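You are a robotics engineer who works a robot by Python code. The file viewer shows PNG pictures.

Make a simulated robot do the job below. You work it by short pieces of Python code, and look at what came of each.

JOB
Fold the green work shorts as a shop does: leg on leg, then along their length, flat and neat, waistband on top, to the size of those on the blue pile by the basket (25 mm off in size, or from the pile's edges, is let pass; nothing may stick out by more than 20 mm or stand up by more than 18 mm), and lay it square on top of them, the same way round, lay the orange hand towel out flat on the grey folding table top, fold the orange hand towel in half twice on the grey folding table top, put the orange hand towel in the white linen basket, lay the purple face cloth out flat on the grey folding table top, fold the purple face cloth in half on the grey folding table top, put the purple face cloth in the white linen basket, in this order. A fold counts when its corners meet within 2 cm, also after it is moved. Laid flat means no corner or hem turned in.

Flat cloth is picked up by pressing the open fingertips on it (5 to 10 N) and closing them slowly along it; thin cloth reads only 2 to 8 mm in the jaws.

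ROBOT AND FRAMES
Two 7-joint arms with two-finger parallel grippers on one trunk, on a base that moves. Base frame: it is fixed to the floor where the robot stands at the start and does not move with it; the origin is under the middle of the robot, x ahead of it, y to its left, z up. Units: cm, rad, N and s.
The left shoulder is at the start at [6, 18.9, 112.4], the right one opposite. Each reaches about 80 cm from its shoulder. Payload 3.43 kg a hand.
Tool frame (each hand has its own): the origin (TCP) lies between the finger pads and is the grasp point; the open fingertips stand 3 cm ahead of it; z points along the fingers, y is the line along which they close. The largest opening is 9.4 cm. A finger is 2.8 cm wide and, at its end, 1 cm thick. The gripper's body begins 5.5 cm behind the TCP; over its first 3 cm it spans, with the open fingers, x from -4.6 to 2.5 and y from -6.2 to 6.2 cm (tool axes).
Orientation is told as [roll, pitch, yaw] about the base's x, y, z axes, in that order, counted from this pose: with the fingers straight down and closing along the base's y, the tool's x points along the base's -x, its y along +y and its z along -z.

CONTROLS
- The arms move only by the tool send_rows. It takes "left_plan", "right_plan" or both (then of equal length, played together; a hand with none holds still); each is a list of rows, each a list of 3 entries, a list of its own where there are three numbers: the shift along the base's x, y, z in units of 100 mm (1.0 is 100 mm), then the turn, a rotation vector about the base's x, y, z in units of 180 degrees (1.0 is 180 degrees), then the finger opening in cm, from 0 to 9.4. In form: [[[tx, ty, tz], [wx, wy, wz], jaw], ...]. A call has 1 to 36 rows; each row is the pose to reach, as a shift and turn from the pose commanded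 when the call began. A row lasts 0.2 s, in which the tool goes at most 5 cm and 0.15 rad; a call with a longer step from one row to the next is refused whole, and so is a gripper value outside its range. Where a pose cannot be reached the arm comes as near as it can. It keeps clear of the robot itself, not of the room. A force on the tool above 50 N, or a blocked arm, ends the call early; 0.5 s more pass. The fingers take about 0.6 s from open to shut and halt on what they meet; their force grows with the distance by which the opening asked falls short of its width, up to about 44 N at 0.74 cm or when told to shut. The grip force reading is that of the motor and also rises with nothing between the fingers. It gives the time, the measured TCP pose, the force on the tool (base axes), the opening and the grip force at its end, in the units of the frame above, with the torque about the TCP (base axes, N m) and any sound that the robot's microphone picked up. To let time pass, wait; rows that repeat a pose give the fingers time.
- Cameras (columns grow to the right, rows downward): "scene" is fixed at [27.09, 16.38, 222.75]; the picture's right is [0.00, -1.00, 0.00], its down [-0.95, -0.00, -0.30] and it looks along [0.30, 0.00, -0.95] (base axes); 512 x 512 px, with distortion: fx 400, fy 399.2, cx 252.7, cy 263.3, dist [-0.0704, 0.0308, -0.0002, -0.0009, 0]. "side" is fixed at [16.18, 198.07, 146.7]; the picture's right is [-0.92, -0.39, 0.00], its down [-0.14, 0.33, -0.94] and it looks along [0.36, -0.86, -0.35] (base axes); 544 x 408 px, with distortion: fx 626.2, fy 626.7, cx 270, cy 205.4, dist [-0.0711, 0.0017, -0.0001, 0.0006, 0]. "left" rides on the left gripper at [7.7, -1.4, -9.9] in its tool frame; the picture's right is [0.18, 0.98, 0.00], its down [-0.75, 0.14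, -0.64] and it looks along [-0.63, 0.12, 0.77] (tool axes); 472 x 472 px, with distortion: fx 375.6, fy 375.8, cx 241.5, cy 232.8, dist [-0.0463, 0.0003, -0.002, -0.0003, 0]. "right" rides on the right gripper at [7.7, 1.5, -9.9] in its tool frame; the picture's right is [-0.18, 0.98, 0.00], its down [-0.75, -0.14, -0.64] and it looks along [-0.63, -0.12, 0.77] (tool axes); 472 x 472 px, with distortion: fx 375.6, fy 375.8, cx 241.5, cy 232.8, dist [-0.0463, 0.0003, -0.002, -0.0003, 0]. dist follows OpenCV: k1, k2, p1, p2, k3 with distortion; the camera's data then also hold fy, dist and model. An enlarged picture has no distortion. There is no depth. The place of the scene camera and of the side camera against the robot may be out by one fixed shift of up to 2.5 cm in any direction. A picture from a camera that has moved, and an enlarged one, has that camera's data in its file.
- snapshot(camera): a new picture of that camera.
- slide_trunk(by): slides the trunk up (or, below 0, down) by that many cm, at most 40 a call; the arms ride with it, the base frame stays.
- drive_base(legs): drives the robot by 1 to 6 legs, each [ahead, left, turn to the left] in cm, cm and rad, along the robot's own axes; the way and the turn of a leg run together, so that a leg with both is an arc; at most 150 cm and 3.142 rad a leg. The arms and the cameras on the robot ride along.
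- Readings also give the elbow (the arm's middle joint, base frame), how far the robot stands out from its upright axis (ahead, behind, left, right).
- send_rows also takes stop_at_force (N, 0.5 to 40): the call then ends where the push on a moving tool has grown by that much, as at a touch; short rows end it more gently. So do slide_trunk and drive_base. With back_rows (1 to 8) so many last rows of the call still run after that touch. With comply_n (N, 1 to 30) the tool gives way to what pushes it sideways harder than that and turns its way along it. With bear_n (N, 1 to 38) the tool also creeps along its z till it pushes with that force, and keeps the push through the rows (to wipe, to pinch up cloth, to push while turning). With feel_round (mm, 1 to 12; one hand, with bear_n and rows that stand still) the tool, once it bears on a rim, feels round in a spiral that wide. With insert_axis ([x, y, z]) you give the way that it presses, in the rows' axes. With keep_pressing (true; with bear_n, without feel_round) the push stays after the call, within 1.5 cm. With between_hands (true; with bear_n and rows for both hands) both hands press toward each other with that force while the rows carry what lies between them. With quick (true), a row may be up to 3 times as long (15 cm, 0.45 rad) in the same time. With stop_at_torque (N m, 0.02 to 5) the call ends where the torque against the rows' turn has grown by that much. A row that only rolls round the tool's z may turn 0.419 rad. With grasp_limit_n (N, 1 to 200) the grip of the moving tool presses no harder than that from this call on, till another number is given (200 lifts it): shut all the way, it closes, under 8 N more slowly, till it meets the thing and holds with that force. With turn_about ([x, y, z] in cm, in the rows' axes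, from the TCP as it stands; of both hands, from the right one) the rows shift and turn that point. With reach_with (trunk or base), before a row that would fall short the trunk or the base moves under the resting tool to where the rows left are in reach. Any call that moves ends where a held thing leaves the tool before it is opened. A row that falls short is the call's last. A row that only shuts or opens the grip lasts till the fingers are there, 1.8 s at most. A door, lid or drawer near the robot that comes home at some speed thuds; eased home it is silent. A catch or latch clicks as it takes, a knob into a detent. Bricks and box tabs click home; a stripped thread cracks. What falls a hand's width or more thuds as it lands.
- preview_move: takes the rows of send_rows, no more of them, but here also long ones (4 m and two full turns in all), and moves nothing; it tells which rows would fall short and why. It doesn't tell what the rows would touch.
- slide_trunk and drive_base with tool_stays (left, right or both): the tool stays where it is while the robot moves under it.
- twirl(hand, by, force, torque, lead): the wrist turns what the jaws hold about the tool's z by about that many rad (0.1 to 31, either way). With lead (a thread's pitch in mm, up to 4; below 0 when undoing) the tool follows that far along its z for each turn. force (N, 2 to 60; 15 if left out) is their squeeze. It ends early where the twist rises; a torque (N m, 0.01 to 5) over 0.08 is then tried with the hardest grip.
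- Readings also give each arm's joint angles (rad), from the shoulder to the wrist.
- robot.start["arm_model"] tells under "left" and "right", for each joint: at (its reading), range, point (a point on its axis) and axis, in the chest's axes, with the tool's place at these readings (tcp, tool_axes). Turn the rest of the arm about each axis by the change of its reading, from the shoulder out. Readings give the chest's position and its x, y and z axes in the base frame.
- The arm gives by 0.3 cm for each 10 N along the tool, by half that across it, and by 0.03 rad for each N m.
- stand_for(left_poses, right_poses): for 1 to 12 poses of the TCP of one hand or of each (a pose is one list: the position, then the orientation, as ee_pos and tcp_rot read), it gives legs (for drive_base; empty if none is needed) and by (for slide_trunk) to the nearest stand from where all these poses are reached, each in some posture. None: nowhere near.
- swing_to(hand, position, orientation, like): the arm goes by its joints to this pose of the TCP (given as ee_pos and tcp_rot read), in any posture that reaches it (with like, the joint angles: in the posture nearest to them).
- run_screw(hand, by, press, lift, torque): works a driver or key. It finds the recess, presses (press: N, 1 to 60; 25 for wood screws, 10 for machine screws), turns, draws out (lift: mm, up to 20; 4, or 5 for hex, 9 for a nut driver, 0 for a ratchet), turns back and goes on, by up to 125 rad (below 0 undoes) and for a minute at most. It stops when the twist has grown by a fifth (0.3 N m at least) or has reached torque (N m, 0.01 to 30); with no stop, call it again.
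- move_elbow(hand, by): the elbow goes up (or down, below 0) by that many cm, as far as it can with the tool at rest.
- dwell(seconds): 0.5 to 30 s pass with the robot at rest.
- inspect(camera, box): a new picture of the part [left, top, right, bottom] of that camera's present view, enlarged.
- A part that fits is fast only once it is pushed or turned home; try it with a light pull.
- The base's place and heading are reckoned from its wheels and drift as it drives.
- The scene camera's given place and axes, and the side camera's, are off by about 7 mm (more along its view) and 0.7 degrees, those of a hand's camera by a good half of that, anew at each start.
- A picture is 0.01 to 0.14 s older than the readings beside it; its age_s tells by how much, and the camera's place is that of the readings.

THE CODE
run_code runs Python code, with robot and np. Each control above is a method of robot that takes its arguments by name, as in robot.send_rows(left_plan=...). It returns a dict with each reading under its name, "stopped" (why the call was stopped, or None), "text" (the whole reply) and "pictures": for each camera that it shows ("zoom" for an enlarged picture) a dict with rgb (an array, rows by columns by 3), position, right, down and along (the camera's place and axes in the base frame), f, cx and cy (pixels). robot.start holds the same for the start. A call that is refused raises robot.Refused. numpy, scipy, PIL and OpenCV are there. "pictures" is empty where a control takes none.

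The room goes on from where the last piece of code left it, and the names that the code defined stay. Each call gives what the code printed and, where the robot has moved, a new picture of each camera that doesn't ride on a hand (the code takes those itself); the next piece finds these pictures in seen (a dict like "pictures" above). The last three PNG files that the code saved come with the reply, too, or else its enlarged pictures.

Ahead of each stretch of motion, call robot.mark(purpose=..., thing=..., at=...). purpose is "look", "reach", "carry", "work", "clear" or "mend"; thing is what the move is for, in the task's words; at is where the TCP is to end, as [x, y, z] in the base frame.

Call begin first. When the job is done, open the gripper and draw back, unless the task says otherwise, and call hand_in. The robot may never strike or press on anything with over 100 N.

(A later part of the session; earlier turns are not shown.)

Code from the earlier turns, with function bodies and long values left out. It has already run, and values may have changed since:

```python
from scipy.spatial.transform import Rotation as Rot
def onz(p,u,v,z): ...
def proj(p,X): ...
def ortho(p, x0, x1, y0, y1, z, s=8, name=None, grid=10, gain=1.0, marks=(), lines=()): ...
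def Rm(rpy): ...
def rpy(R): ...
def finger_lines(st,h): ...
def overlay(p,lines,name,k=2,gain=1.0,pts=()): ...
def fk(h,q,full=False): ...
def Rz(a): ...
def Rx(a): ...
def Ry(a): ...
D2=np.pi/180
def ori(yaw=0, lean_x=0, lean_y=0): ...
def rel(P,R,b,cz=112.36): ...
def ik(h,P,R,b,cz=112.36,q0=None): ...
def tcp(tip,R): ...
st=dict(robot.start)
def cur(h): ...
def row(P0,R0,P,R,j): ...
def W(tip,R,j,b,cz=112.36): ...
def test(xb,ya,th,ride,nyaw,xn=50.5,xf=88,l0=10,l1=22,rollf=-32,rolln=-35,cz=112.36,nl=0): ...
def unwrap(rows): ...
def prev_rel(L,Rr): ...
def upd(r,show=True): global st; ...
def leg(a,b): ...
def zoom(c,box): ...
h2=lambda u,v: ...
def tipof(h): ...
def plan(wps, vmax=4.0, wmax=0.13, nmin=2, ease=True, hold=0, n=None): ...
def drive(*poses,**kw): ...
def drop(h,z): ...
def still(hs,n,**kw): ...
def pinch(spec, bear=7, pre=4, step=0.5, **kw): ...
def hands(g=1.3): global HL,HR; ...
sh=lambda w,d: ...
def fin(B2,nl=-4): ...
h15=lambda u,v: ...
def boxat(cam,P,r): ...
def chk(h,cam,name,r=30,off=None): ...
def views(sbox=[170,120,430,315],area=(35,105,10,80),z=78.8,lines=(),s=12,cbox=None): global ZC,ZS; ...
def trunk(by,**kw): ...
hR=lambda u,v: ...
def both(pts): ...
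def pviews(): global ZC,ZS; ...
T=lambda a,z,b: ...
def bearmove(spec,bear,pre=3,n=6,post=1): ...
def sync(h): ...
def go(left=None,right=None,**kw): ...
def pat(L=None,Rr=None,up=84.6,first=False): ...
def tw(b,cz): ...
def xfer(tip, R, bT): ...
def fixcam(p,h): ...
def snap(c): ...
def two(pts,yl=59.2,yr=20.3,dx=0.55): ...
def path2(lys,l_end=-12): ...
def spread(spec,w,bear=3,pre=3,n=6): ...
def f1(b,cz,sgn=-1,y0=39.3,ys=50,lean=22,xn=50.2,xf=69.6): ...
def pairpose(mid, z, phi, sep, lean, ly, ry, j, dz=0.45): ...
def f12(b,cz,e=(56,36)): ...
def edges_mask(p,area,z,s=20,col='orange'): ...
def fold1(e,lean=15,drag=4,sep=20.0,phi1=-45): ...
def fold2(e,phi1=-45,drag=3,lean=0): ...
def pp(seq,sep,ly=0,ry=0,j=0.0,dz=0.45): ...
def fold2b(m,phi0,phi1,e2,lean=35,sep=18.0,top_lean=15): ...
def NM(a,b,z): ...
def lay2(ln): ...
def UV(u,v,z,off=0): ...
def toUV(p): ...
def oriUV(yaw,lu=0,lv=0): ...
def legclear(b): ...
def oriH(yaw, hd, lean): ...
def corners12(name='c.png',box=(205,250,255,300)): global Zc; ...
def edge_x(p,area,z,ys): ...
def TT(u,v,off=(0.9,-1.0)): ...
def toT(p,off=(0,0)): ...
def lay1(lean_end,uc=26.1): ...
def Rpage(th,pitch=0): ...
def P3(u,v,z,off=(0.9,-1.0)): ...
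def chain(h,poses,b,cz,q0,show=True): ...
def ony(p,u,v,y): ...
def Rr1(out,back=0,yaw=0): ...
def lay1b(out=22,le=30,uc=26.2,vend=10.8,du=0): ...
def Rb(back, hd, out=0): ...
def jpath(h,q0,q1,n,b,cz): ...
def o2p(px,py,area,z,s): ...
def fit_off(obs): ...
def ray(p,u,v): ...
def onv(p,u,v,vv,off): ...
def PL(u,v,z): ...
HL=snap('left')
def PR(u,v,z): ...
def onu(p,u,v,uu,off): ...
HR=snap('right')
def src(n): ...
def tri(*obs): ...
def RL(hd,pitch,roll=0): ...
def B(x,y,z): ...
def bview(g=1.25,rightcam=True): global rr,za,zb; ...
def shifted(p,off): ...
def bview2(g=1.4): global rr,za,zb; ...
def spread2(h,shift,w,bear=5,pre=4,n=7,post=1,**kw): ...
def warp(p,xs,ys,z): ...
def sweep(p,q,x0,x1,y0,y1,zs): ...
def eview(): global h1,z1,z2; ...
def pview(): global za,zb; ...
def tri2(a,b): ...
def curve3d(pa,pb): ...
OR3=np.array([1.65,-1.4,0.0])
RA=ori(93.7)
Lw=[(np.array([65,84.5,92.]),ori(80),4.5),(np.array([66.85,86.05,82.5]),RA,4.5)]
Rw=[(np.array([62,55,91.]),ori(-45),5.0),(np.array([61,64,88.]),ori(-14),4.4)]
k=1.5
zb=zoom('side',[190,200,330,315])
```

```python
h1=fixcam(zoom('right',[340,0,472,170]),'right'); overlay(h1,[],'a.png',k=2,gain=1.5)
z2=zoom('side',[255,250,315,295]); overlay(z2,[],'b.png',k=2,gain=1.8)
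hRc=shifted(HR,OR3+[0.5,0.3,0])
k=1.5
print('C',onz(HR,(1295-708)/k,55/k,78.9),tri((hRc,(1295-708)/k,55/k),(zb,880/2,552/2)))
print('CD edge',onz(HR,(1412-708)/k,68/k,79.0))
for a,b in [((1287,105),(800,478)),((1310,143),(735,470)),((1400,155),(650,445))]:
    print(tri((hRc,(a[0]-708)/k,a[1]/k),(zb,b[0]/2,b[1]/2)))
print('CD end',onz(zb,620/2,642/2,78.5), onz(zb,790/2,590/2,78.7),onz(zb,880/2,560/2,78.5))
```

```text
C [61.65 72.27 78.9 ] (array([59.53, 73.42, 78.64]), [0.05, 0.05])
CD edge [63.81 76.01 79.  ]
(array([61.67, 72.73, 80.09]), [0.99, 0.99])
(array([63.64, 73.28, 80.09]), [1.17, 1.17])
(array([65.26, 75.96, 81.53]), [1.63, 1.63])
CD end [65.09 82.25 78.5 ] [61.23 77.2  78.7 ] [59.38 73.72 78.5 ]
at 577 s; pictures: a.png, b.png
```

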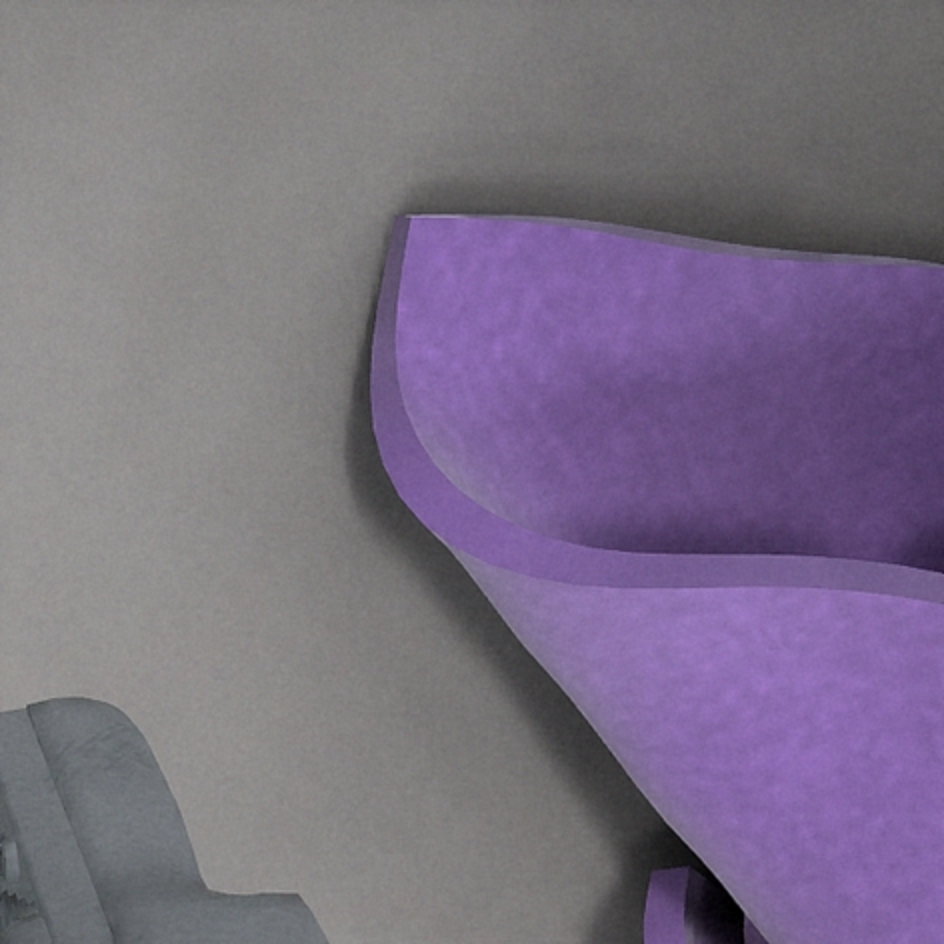

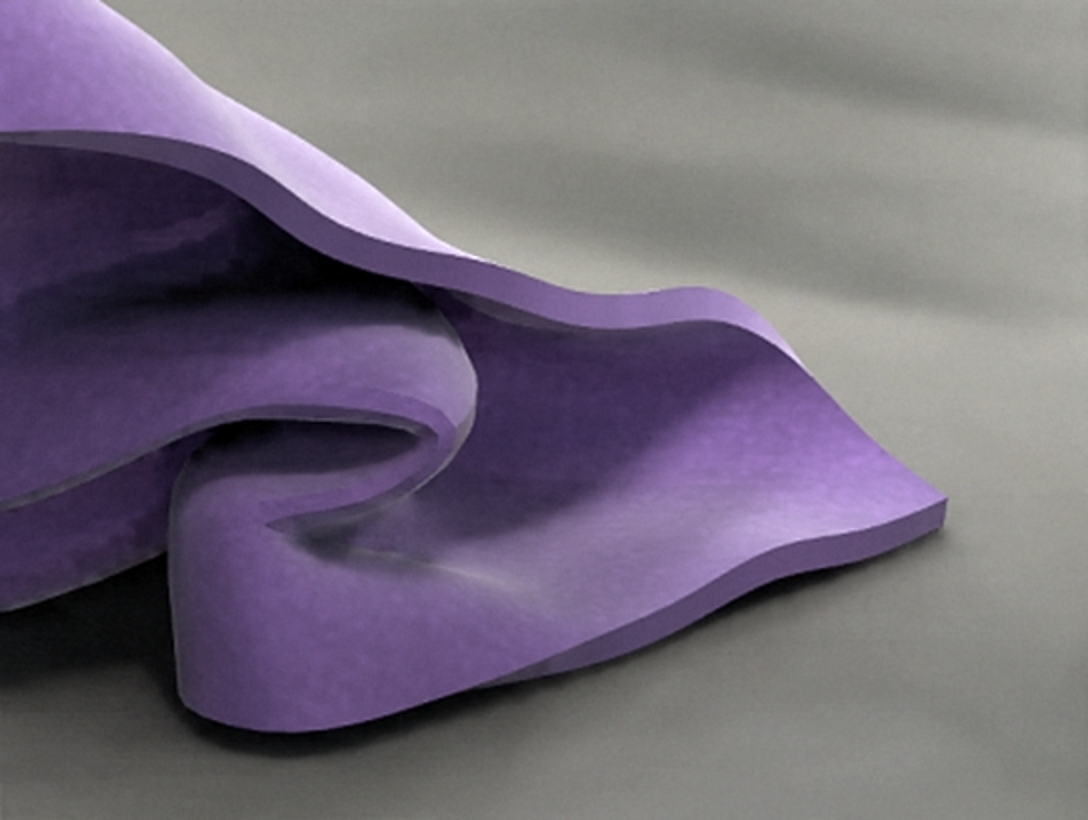

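```python
OR3=np.array([2.1,-1.2,0.25])
z2t=shifted(z2,-OR3)
pb=np.array([(945,498),(870,440),(790,345),(740,298),(700,288),(600,296),(500,268),(400,245),(320,212),(240,158),(150,137),(0,132)],float)
seg=np.concatenate([np.linspace(pb[i],pb[i+1],30) for i in range(len(pb)-1)])
Cc=onz(h1,410/2,216/2,78.9); d=np.array([np.cos(60*D2),np.sin(60*D2),0]); nrm=np.array([d[1],-d[0],0])
print('C',Cc,[ (round(float((onz(h1,u/2,v/2,79.0)-Cc)@d),1),round(float((onz(h1,u/2,v/2,79.0)-Cc)@nrm),2)) for u,v in [(540,222),(700,250),(940,272)]])
for a in [(398,350),(410,420),(450,480),(520,520),(620,552),(780,556),(940,572)]:
    r=min((tri((h1,a[0]/2,a[1]/2),(z2t,b[0]/2,b[1]/2))[1][0],i) for i,b in enumerate(seg))
    P=tri((h1,a[0]/2,a[1]/2),(z2t,seg[r[1]][0]/2,seg[r[1]][1]/2))[0]
    print(a,P,r[0],'along',round(float((P-Cc)@d),1),'across',round(float((P-Cc)@nrm),1))
```

```text
C [61.53 72.45 78.9 ] [(1.3, -0.09), (3.0, 0.01), (5.5, -0.02)]
(398, 350) [62.58 72.   79.38] 0.0 along 0.1 across 1.1
(410, 420) [63.15 71.89 79.8 ] 0.01 along 0.3 across 1.7
(450, 480) [63.63 72.01 80.4 ] 0.01 along 0.7 across 2.0
(520, 520) [64.02 72.42 81.09] 0.0 along 1.2 across 2.2
(620, 552) [64.4  73.07 81.75] 0.0 along 2.0 across 2.2
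(780, 556) [64.79 74.28 82.26] 0.01 along 3.2 across 1.9
(940, 572) [65.33 75.46 82.67] 0.01 along 4.5 across 1.8
at 577 s; pictures: none, as the robot has not moved
```

```python
RC=ori(-30)
PC=Cc+2.5*d+0.9*nrm; PC[2]=78.9
robot.mark(purpose='reach',thing='purple face cloth',at=list(PC+[0,0,3]))
RA3=ori(93.7,10,-30)
Lw=[(np.array([73,84.0,87.0]),RA3,0.0)]
Rw=[(PC-1.3*nrm+[0,0,5],RC,4.4),(PC-1.3*nrm+[0,0,2.0],RC,4.4)]
go(left=Lw,right=Rw,dry=True)
go(left=Lw,right=Rw,vmax=2.2,hold=1)
hands(); overlay(HR,drop('right',78.9),'a.png',k=2,gain=1.4)
zb=zoom('side',[190,200,330,315]); overlay(zb,[],'b.png',k=2,gain=1.5)
```

```text
Traceback (most recent call last):
  File "code262", line 7, in <module>
    go(left=Lw,right=Rw,dry=True)
    ~~^^^^^^^^^^^^^^^^^^^^^^^^^^^
  File "code58", line 7, in go
    r=_go(left=left,right=right,**kw)
  File "code17", line 43, in go
    pl,ends=plan(wps,vmax,wmax,hold=hold,n=n,ease=ease);N=len(next(iter(pl.values())))
            ~~~~^^^^^^^^^^^^^^^^^^^^^^^^^^^^^^^^^^^^^^^
  File "code17", line 33, in plan
    J=np.interp(ss,s,j);rows=[];pp,pr=P0,R0
ValueError: fp and xp are not of the same length.
at 577 s; pictures: none, as the robot has not moved
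```

```python
Lw=[(np.array([73,84.0,87.0]),ori(93.7,9.5,-28),0.0),(np.array([73,84.0,87.0]),RA3,0.0)]
go(left=Lw,right=Rw,dry=True)
go(left=Lw,right=Rw,vmax=2.2,hold=1)
hands(); overlay(HR,drop('right',78.9),'a.png',k=2,gain=1.4)
zb=zoom('side',[190,200,330,315]); overlay(zb,[],'b.png',k=2,gain=1.5)
```

```text
PREVIEW 5 rows: every row is in reach
t 578.6 stopped: None base [19.56, 51.96, 0.169] cz [19.82, 52.28, 123.08]
  left tip [72.96 84.08 86.95] rot [-0.133, 0.537, 1.637] F [-0.2, 0.4, -0.2] jaw 0.42 grip 44.1
  right tip [62.52 75.01 80.82] rot [0.002, -0.002, -0.525] F [0.2, -0.3, -0.2] jaw 4.55 grip 0.0
  extra {"left joints allow a turn about the tool's z of": [3.665, -2.269], "right joints allow a turn about the tool's z of": [1.571, -4.363]}
at 579 s; pictures: scene, side, hands.png, a.png, b.png
```

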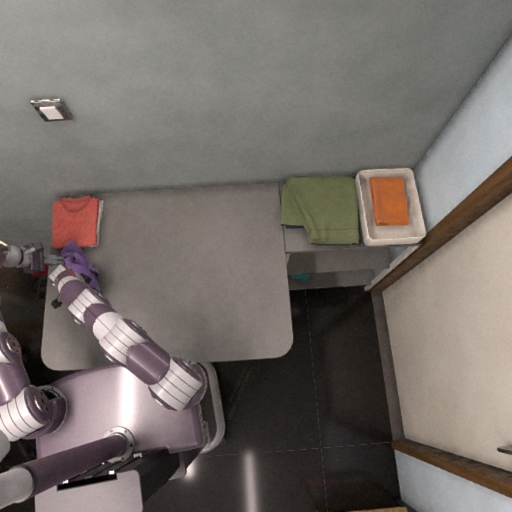

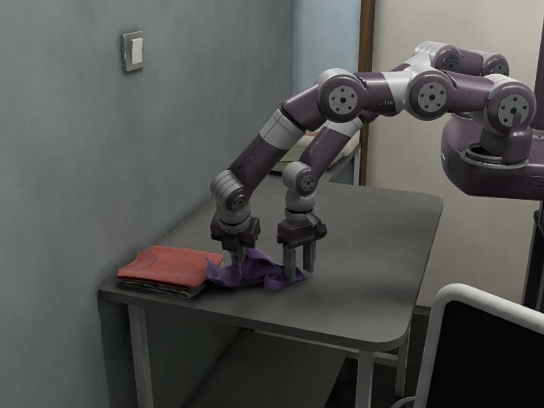

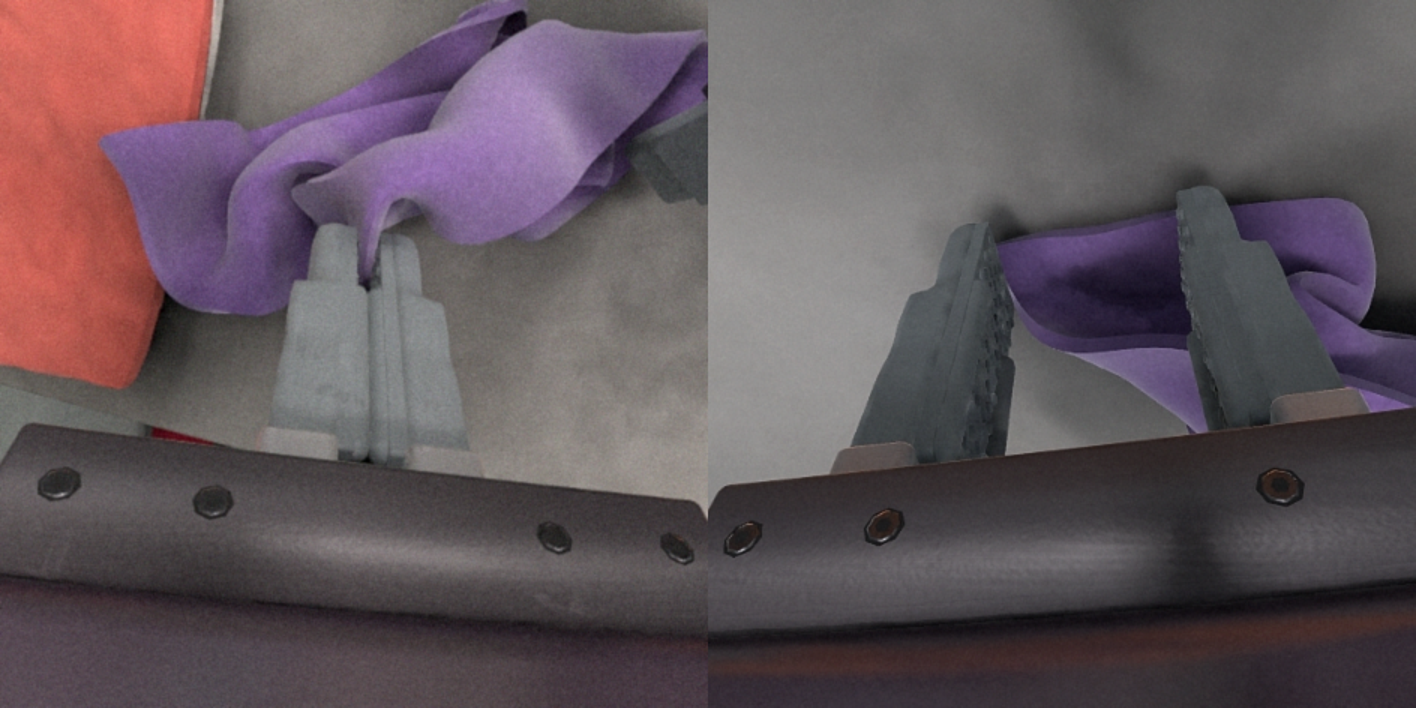

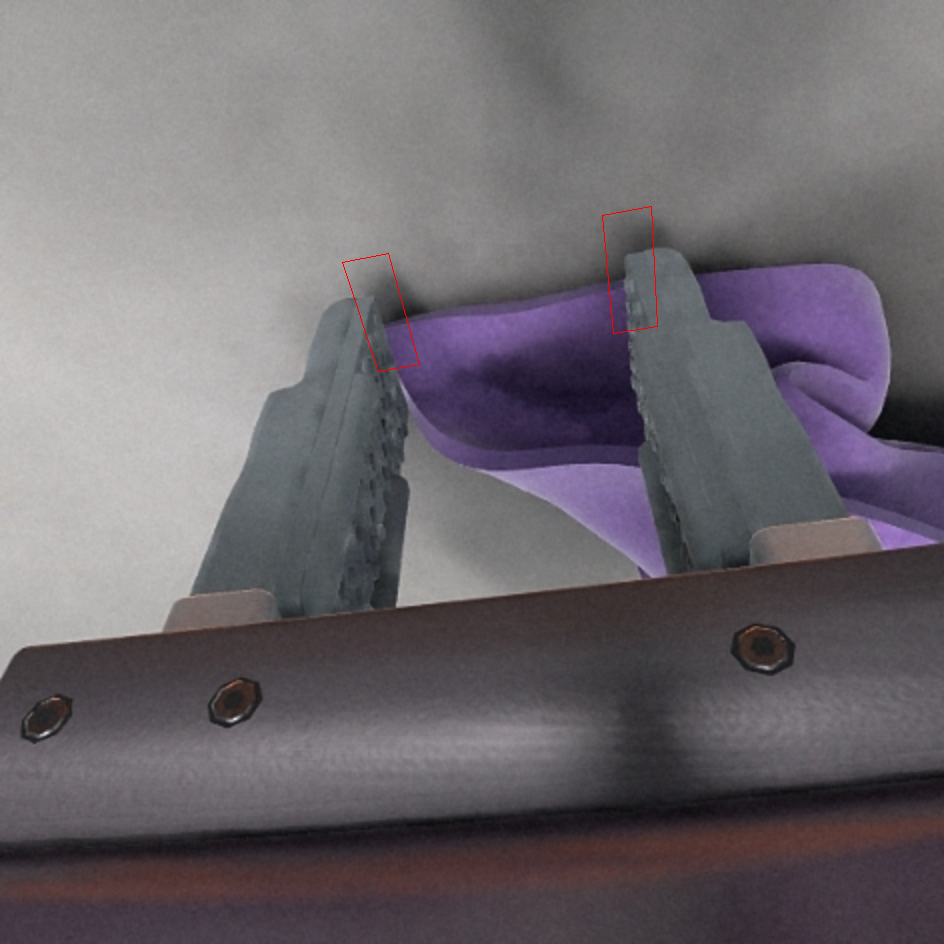

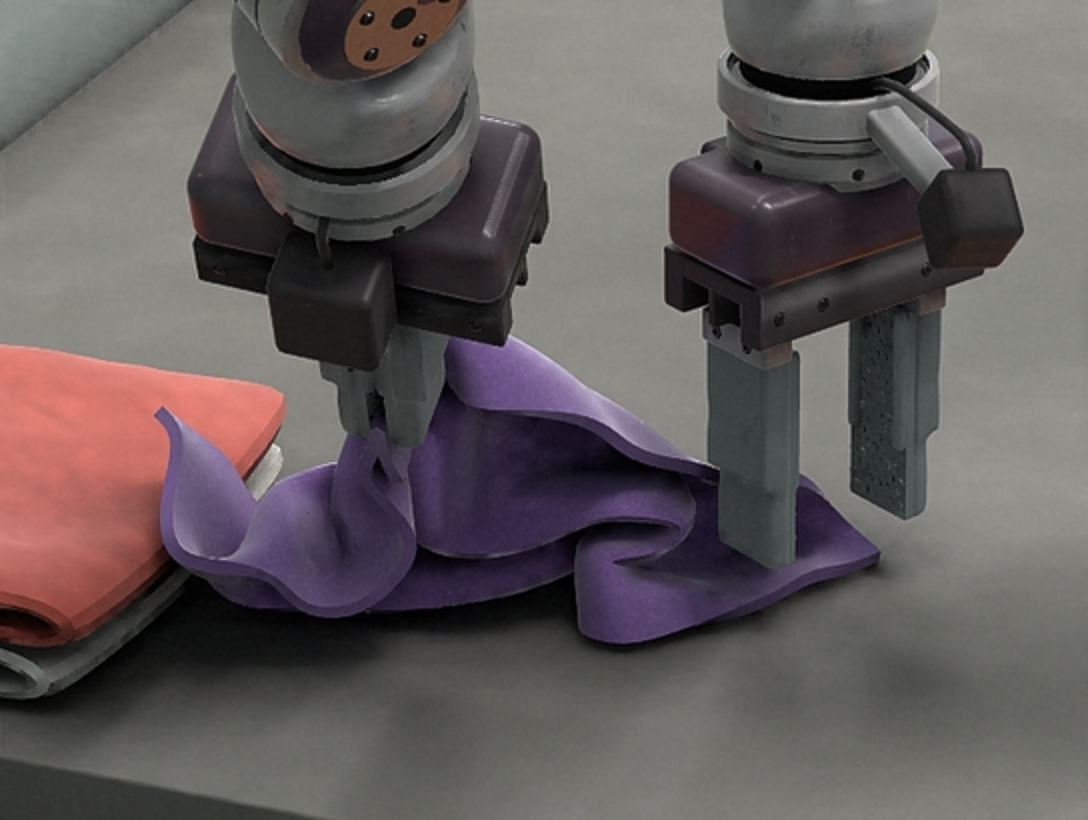

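```python
for z in (80.5,81,81.5,82,82.5):
    P=onz(h1,780/2,556/2,z); print(z,P.round(1),(np.array(proj(HR,P))*2).round(0),round(float((P-Cc)@nrm),1))
P1=PC+0.0*nrm-0.1*d+[-0.05,-0.18,0]
go(right=[(P1-0.5*nrm+[0,0,1.0],RC,4.4),(P1+[0,0,0.45],RC,4.4)],vmax=0.8)
pinch({'right':tuple(2.0*d)},bear=7)
hands()
zb=zoom('side',[190,200,330,315]); overlay(zb,[],'b.png',k=2,gain=1.5)
```

```text
80.5 [65.8 75.  80.5] [597. 429.] 2.4
81 [65.5 74.8 81. ] [585. 440.] 2.3
81.5 [65.2 74.6 81.5] [572. 451.] 2.1
82 [64.9 74.4 82. ] [559. 463.] 2.0
82.5 [64.7 74.2 82.5] [544. 475.] 1.8
t 580.2 stopped: None base [19.56, 51.96, 0.169] cz [19.82, 52.26, 123.08]
  left tip [72.94 84.06 86.93] rot [-0.133, 0.537, 1.637] F [0.1, 0.4, -0.2] jaw 0.42 grip 44.2
  right tip [63.51 74.05 79.25] rot [-0.003, 0.0, -0.525] F [0.5, 0.2, 0.1] jaw 4.16 grip 0.1
  extra {"right joints allow a turn about the tool's z of": [1.571, -4.363]}
t 583.5 stopped: None base [19.56, 51.96, 0.169] cz [19.71, 52.2, 123.09]
  left tip [72.91 84.04 86.96] rot [-0.133, 0.537, 1.637] F [-0.1, 0.5, 0.0] jaw 0.42 grip 44.0
  right tip [64.61 75.77 78.78] rot [0.0, 0.0, -0.529] F [-1.3, -2.2, 7.7] jaw 0.47 grip 11.3
  extra {'left_mean force': [0.02, 0.35, -0.12], 'right_mean force': [-1.23, -2.09, 7.86], "right joints allow a turn about the tool's z of": [1.571, -4.363]}
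at 584 s; pictures: scene, side, hands.png, b.png
```

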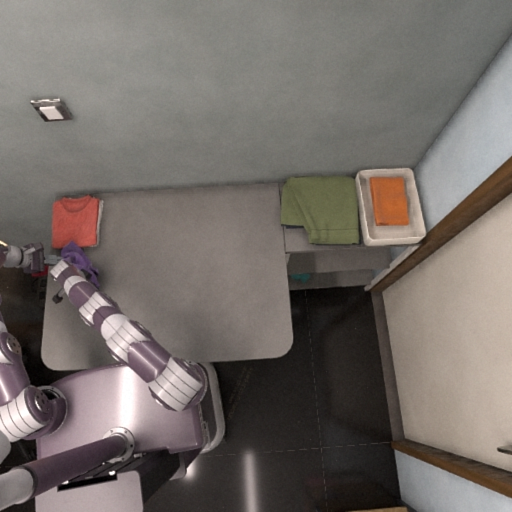

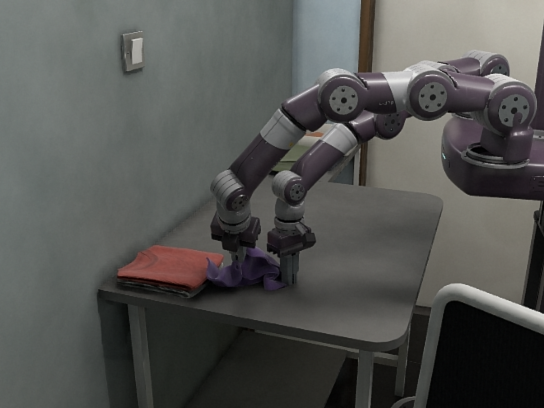

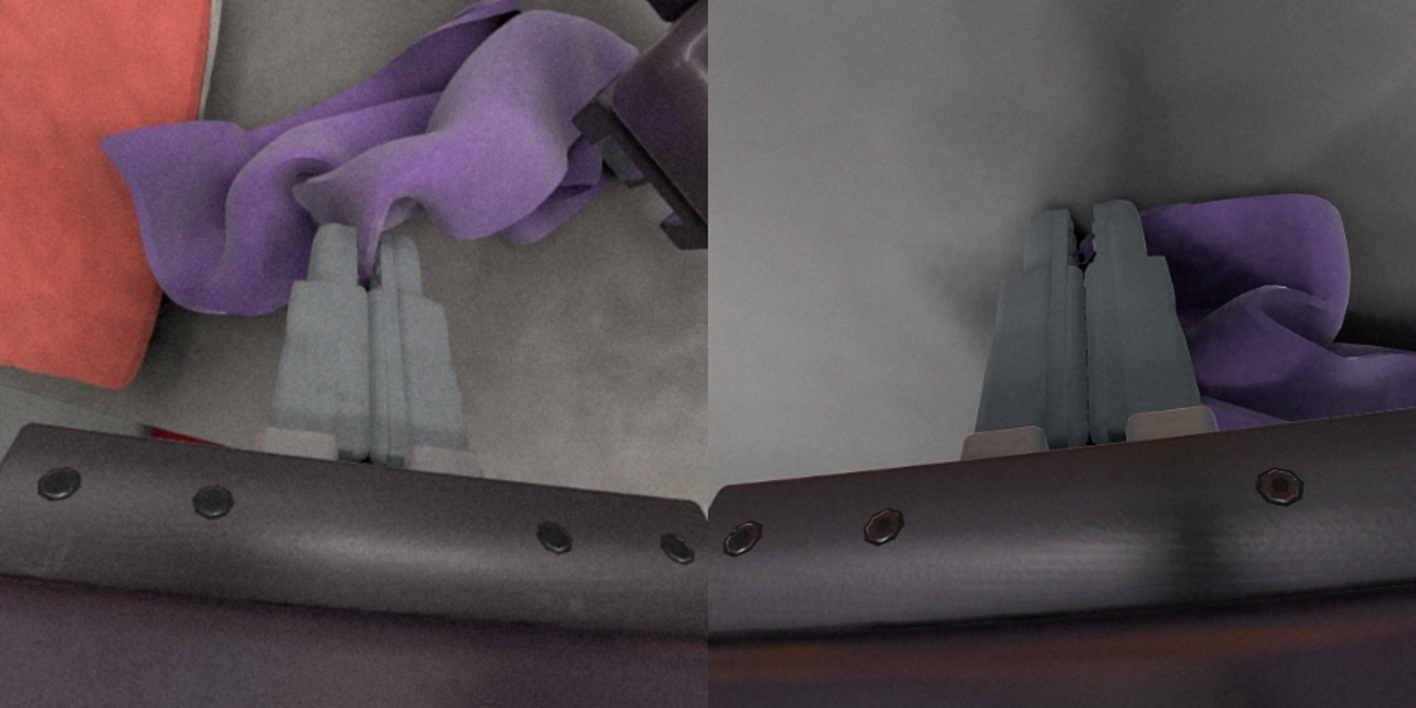

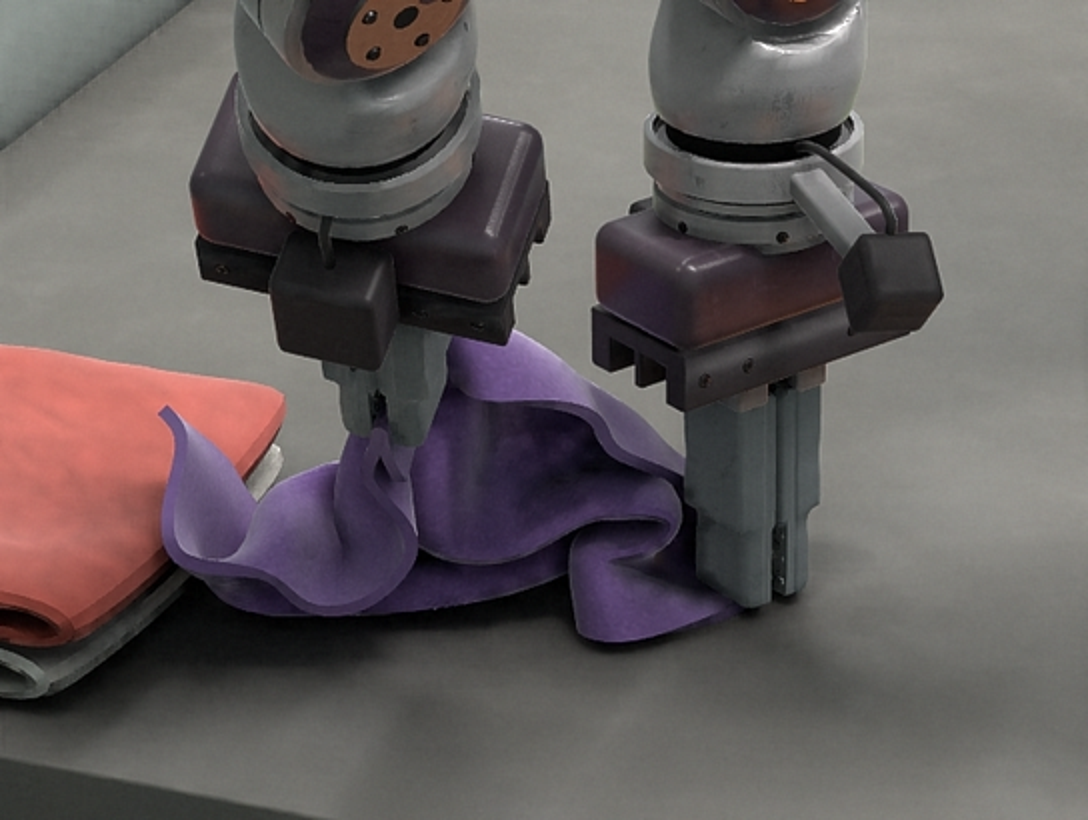

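```python
robot.mark(purpose='work',thing='purple face cloth',at=[70,60,106])
Lw=[(np.array([71,83,91.]),ori(93.7,8,-26),0.0),(np.array([68.5,81,96.]),ori(93.7,6,-18),0.0),(np.array([67.5,76,101.]),ori(93.7,3,-8),0.0),(np.array([69.5,70.5,103.]),RA,0.0)]
Rw=[(np.array([64.3,73.5,83.]),ori(-18),0.0),(np.array([64.5,68,91.]),ori(15),0.0),(np.array([66.5,58.5,99.]),ori(56),0.0),(np.array([70.9,49.4,103.5]),RA,0.0)]
go(left=Lw,right=Rw,dry=True)
go(left=Lw,right=Rw,vmax=2.5,wmax=0.13,hold=2)
hands()
zb=zoom('side',[180,110,380,320]); overlay(zb,[],'b.png',k=2,gain=1.5)
za=zoom('scene',[40,190,210,330]); overlay(za,[],'a.png',k=2,gain=1.4)
```

```text
PREVIEW 20 rows: every row is in reach
t 588.8 stopped: None base [19.56, 51.96, 0.169] cz [19.81, 52.07, 123.12]
  left tip [ 69.51  70.57 102.92] rot [0.007, 0.005, 1.632] F [0.4, 0.3, 0.0] jaw 0.42 grip 43.4
  right tip [ 70.79  49.37 103.54] rot [0.004, -0.004, 1.637] F [-0.1, -0.1, -0.8] jaw 0.44 grip 9.5
  extra {'left_mean force': [0.24, 0.14, 0.01], 'right_mean force': [0.26, -0.22, -0.21], "left joints allow a turn about the tool's z of": [4.538, -1.222], "right joints allow a turn about the tool's z of": [4.189, -1.571]}
at 591 s; pictures: scene, side, hands.png, b.png, a.png
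```

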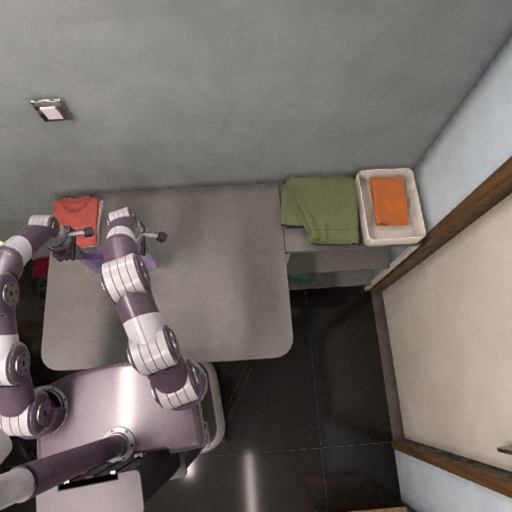

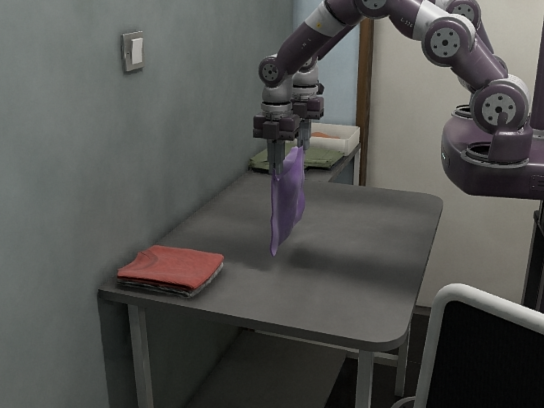

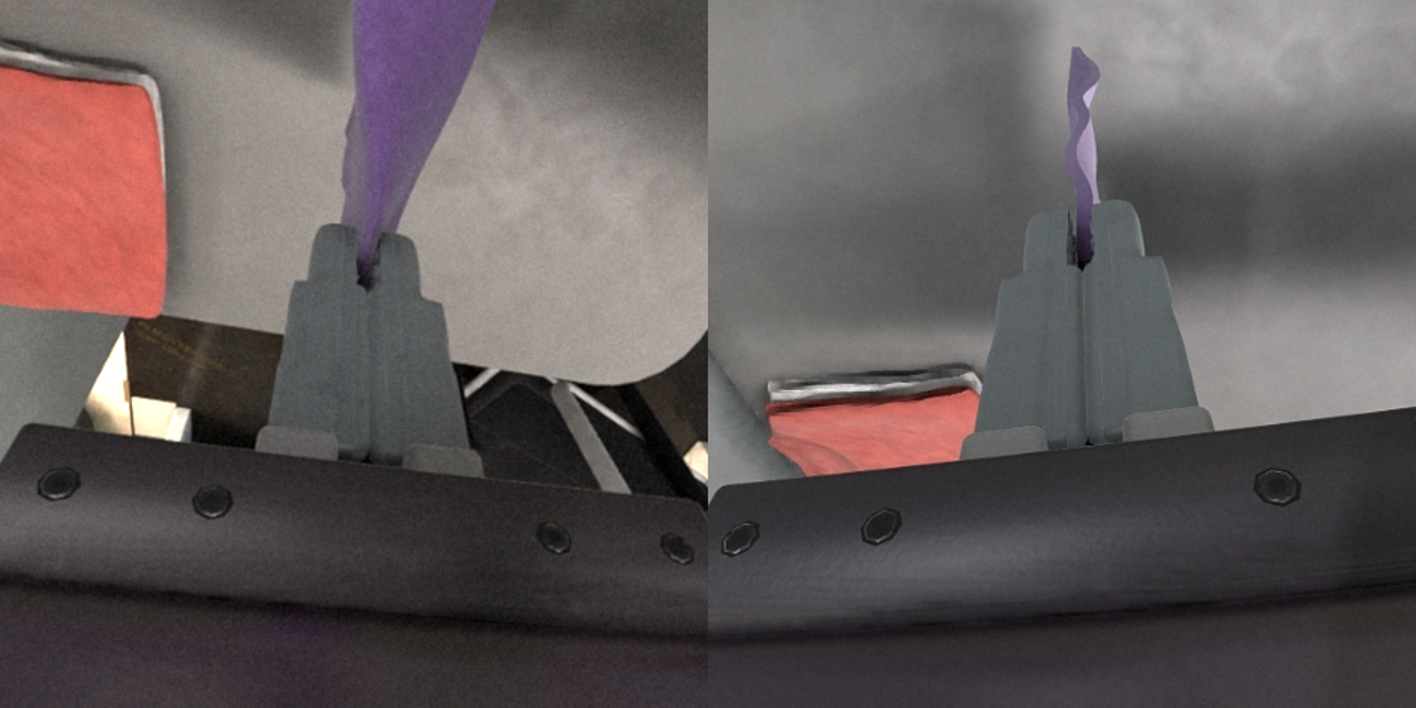

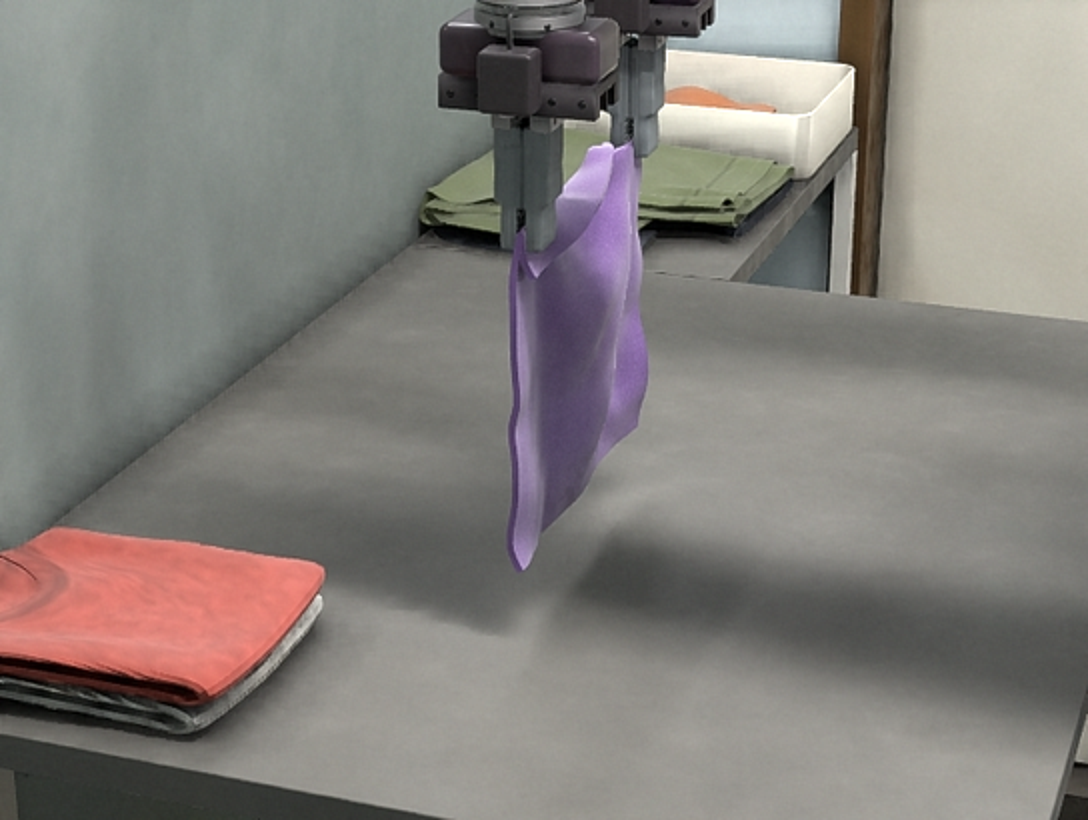

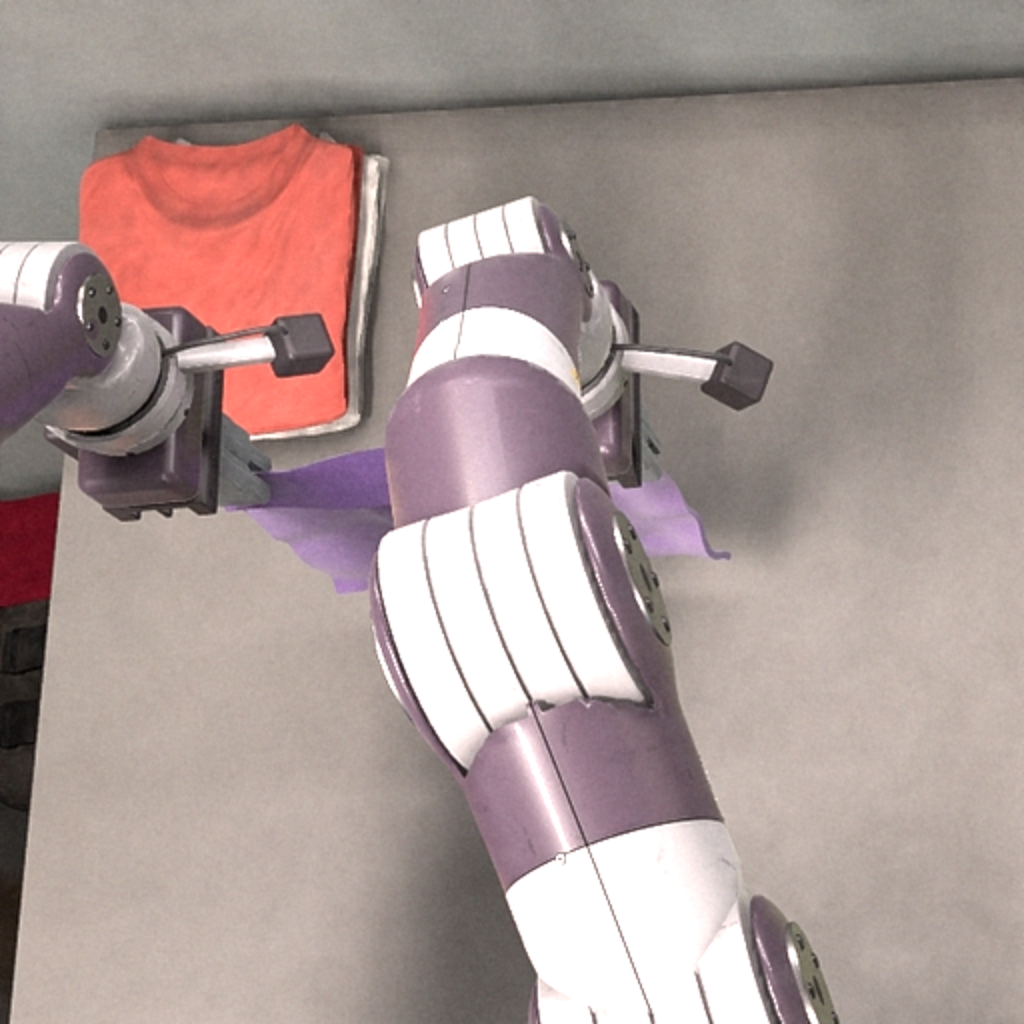

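```python
print('BL',ony(zb,521/2,570/2,72.5),'BR',ony(zb,638/2,428/2,48.5), tri((za,338/2,592/2),(zb,521/2,570/2)),tri((za,729/2,556/2),(zb,638/2,428/2)))
robot.mark(purpose='carry',thing='purple face cloth',at=[68,28,106])
drive((17,26,3.7))
print(tipof('left'),tipof('right'),st['right_gripper_width'])
L=finger_lines(st,'right')+finger_lines(st,'left')
za=zoom('scene',[120,190,310,350]); overlay(za,L,'a.png',k=2,gain=1.3)
zb=zoom('side',[270,100,400,230]); overlay(zb,L,'b.png',k=2,gain=1.5)
```

```text
BL [68.3  72.5  82.14] BR [69.39 48.5  82.44] (array([67.37, 74.41, 83.09]), [0.14, 0.14]) (array([69.17, 50.24, 83.29]), [0.4, 0.4])
t 593.0 stopped: None base [16.96, 25.32, 0.06] cz [17.25, 25.49, 123.11]
  left tip [ 68.62  38.44 102.97] rot [0.005, 0.002, 1.524] F [0.0, 0.0, 0.3] jaw 0.42 grip 44.1
  right tip [ 67.57  17.23 103.56] rot [0.003, -0.004, 1.536] F [0.3, -0.4, -0.2] jaw 0.44 grip 10.5
[ 68.62  38.44 102.97] [ 67.57  17.23 103.56] 0.44
at 594 s; pictures: scene, side, a.png, b.png
```

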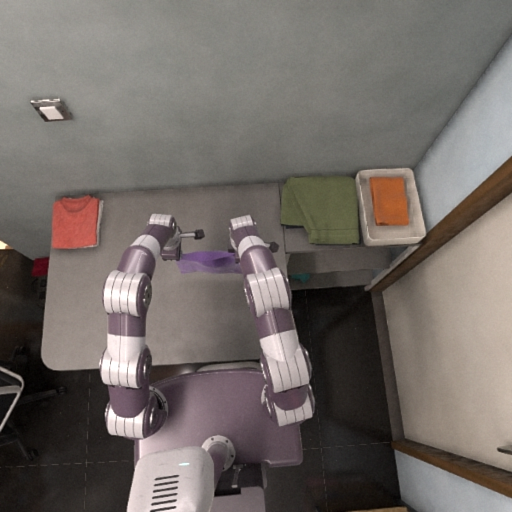

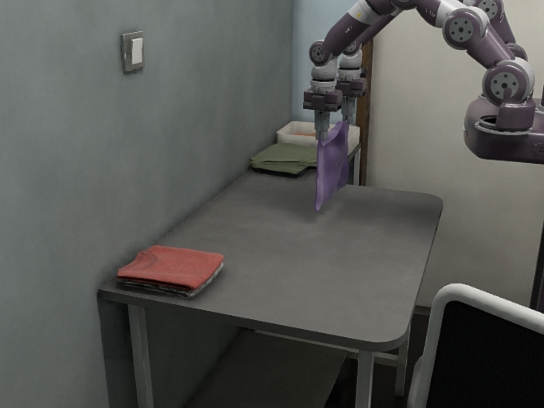

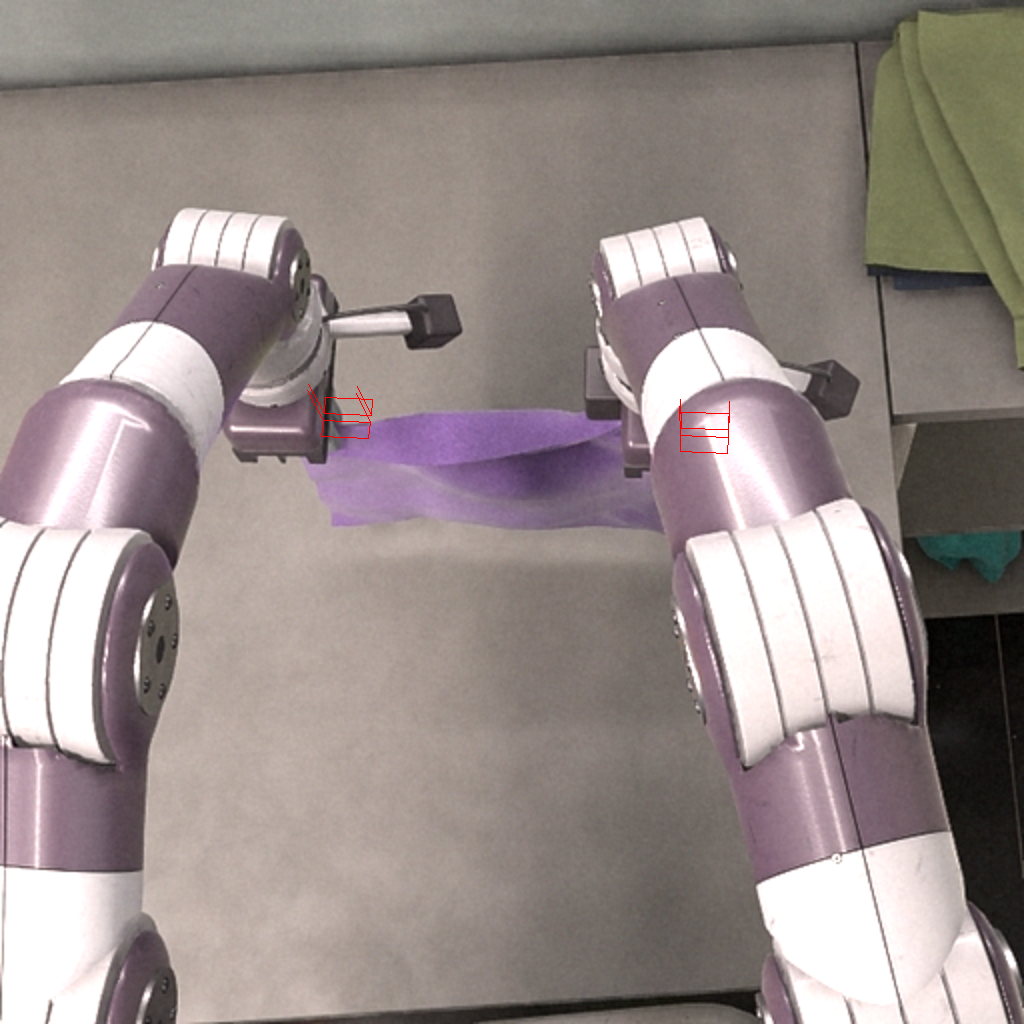

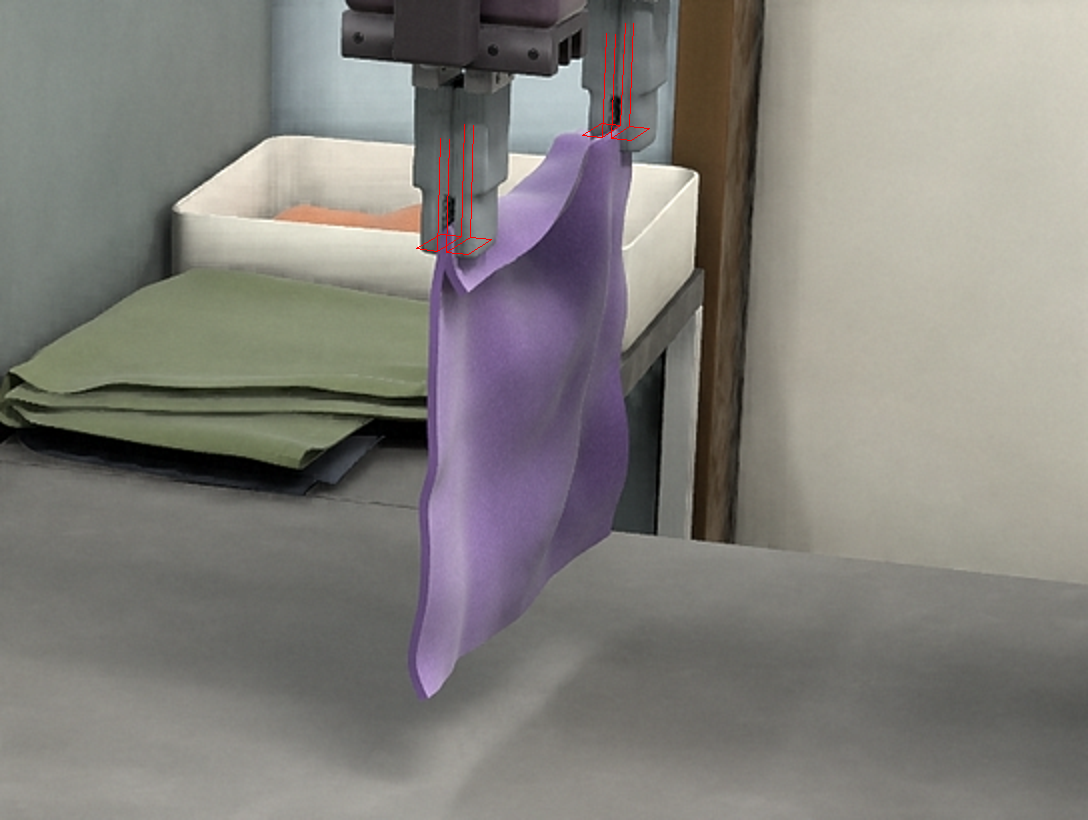

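```python
HD=3.5
def pair(x,y,z,sep,hd=HD,yawoff=90,lean=0,jaw=0.0,dzr=0.5,dxr=0.3):
    u=np.array([-np.sin(hd*D2),np.cos(hd*D2),0]); v=np.array([np.cos(hd*D2),np.sin(hd*D2),0])
    R=Rot.from_rotvec(-u*lean*D2).as_matrix()@ori(hd+yawoff)
    c=np.array([x,y,z],float)
    return (c+u*sep/2,R,jaw),(c-u*sep/2+[0,0,dzr]+v*dxr,R,jaw)
def gop(seq,**kw):
    P=[pair(*s[0],**s[1]) if isinstance(s[0],(tuple,list)) else pair(*s) for s in seq]
    return go(left=[p[0] for p in P],right=[p[1] for p in P],**kw)
robot.mark(purpose='work',thing='purple face cloth',at=[49,27,83])
seq=[(71.5,28.0,100.5,21.4,1.0),(68,27.9,96,21.6,3.0),(60,27.4,88,21.7),(53,27.0,82,21.8),(49,26.7,80.0,21.8)]
gop(seq,dry=True)
gop(seq,vmax=2.2,hold=1)
def fview(g=1.4):
    global za,zb
    za=zoom('scene',[150,240,280,355]); overlay(za,[],'a.png',k=2,gain=g)
    zb=zoom('side',[285,170,425,275]); overlay(zb,[],'b.png',k=2,gain=g+.2)
fview(); hands()
```

```text
PREVIEW 11 rows: every row is in reach
t 598.3 stopped: None base [16.96, 25.32, 0.06] cz [17.23, 25.6, 123.45]
  left tip [48.35 37.67 79.96] rot [-0.002, 0.002, 1.634] F [0.6, -0.2, 0.4] jaw 0.42 grip 43.9
  right tip [49.94 15.92 80.51] rot [0.002, -0.002, 1.628] F [0.7, 0.0, -0.3] jaw 0.44 grip 10.2
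  extra {"left joints allow a turn about the tool's z of": [4.887, -1.047], "right joints allow a turn about the tool's z of": [6.283, -4.538]}
at 598 s; pictures: scene, side, a.png, b.png, hands.png
```

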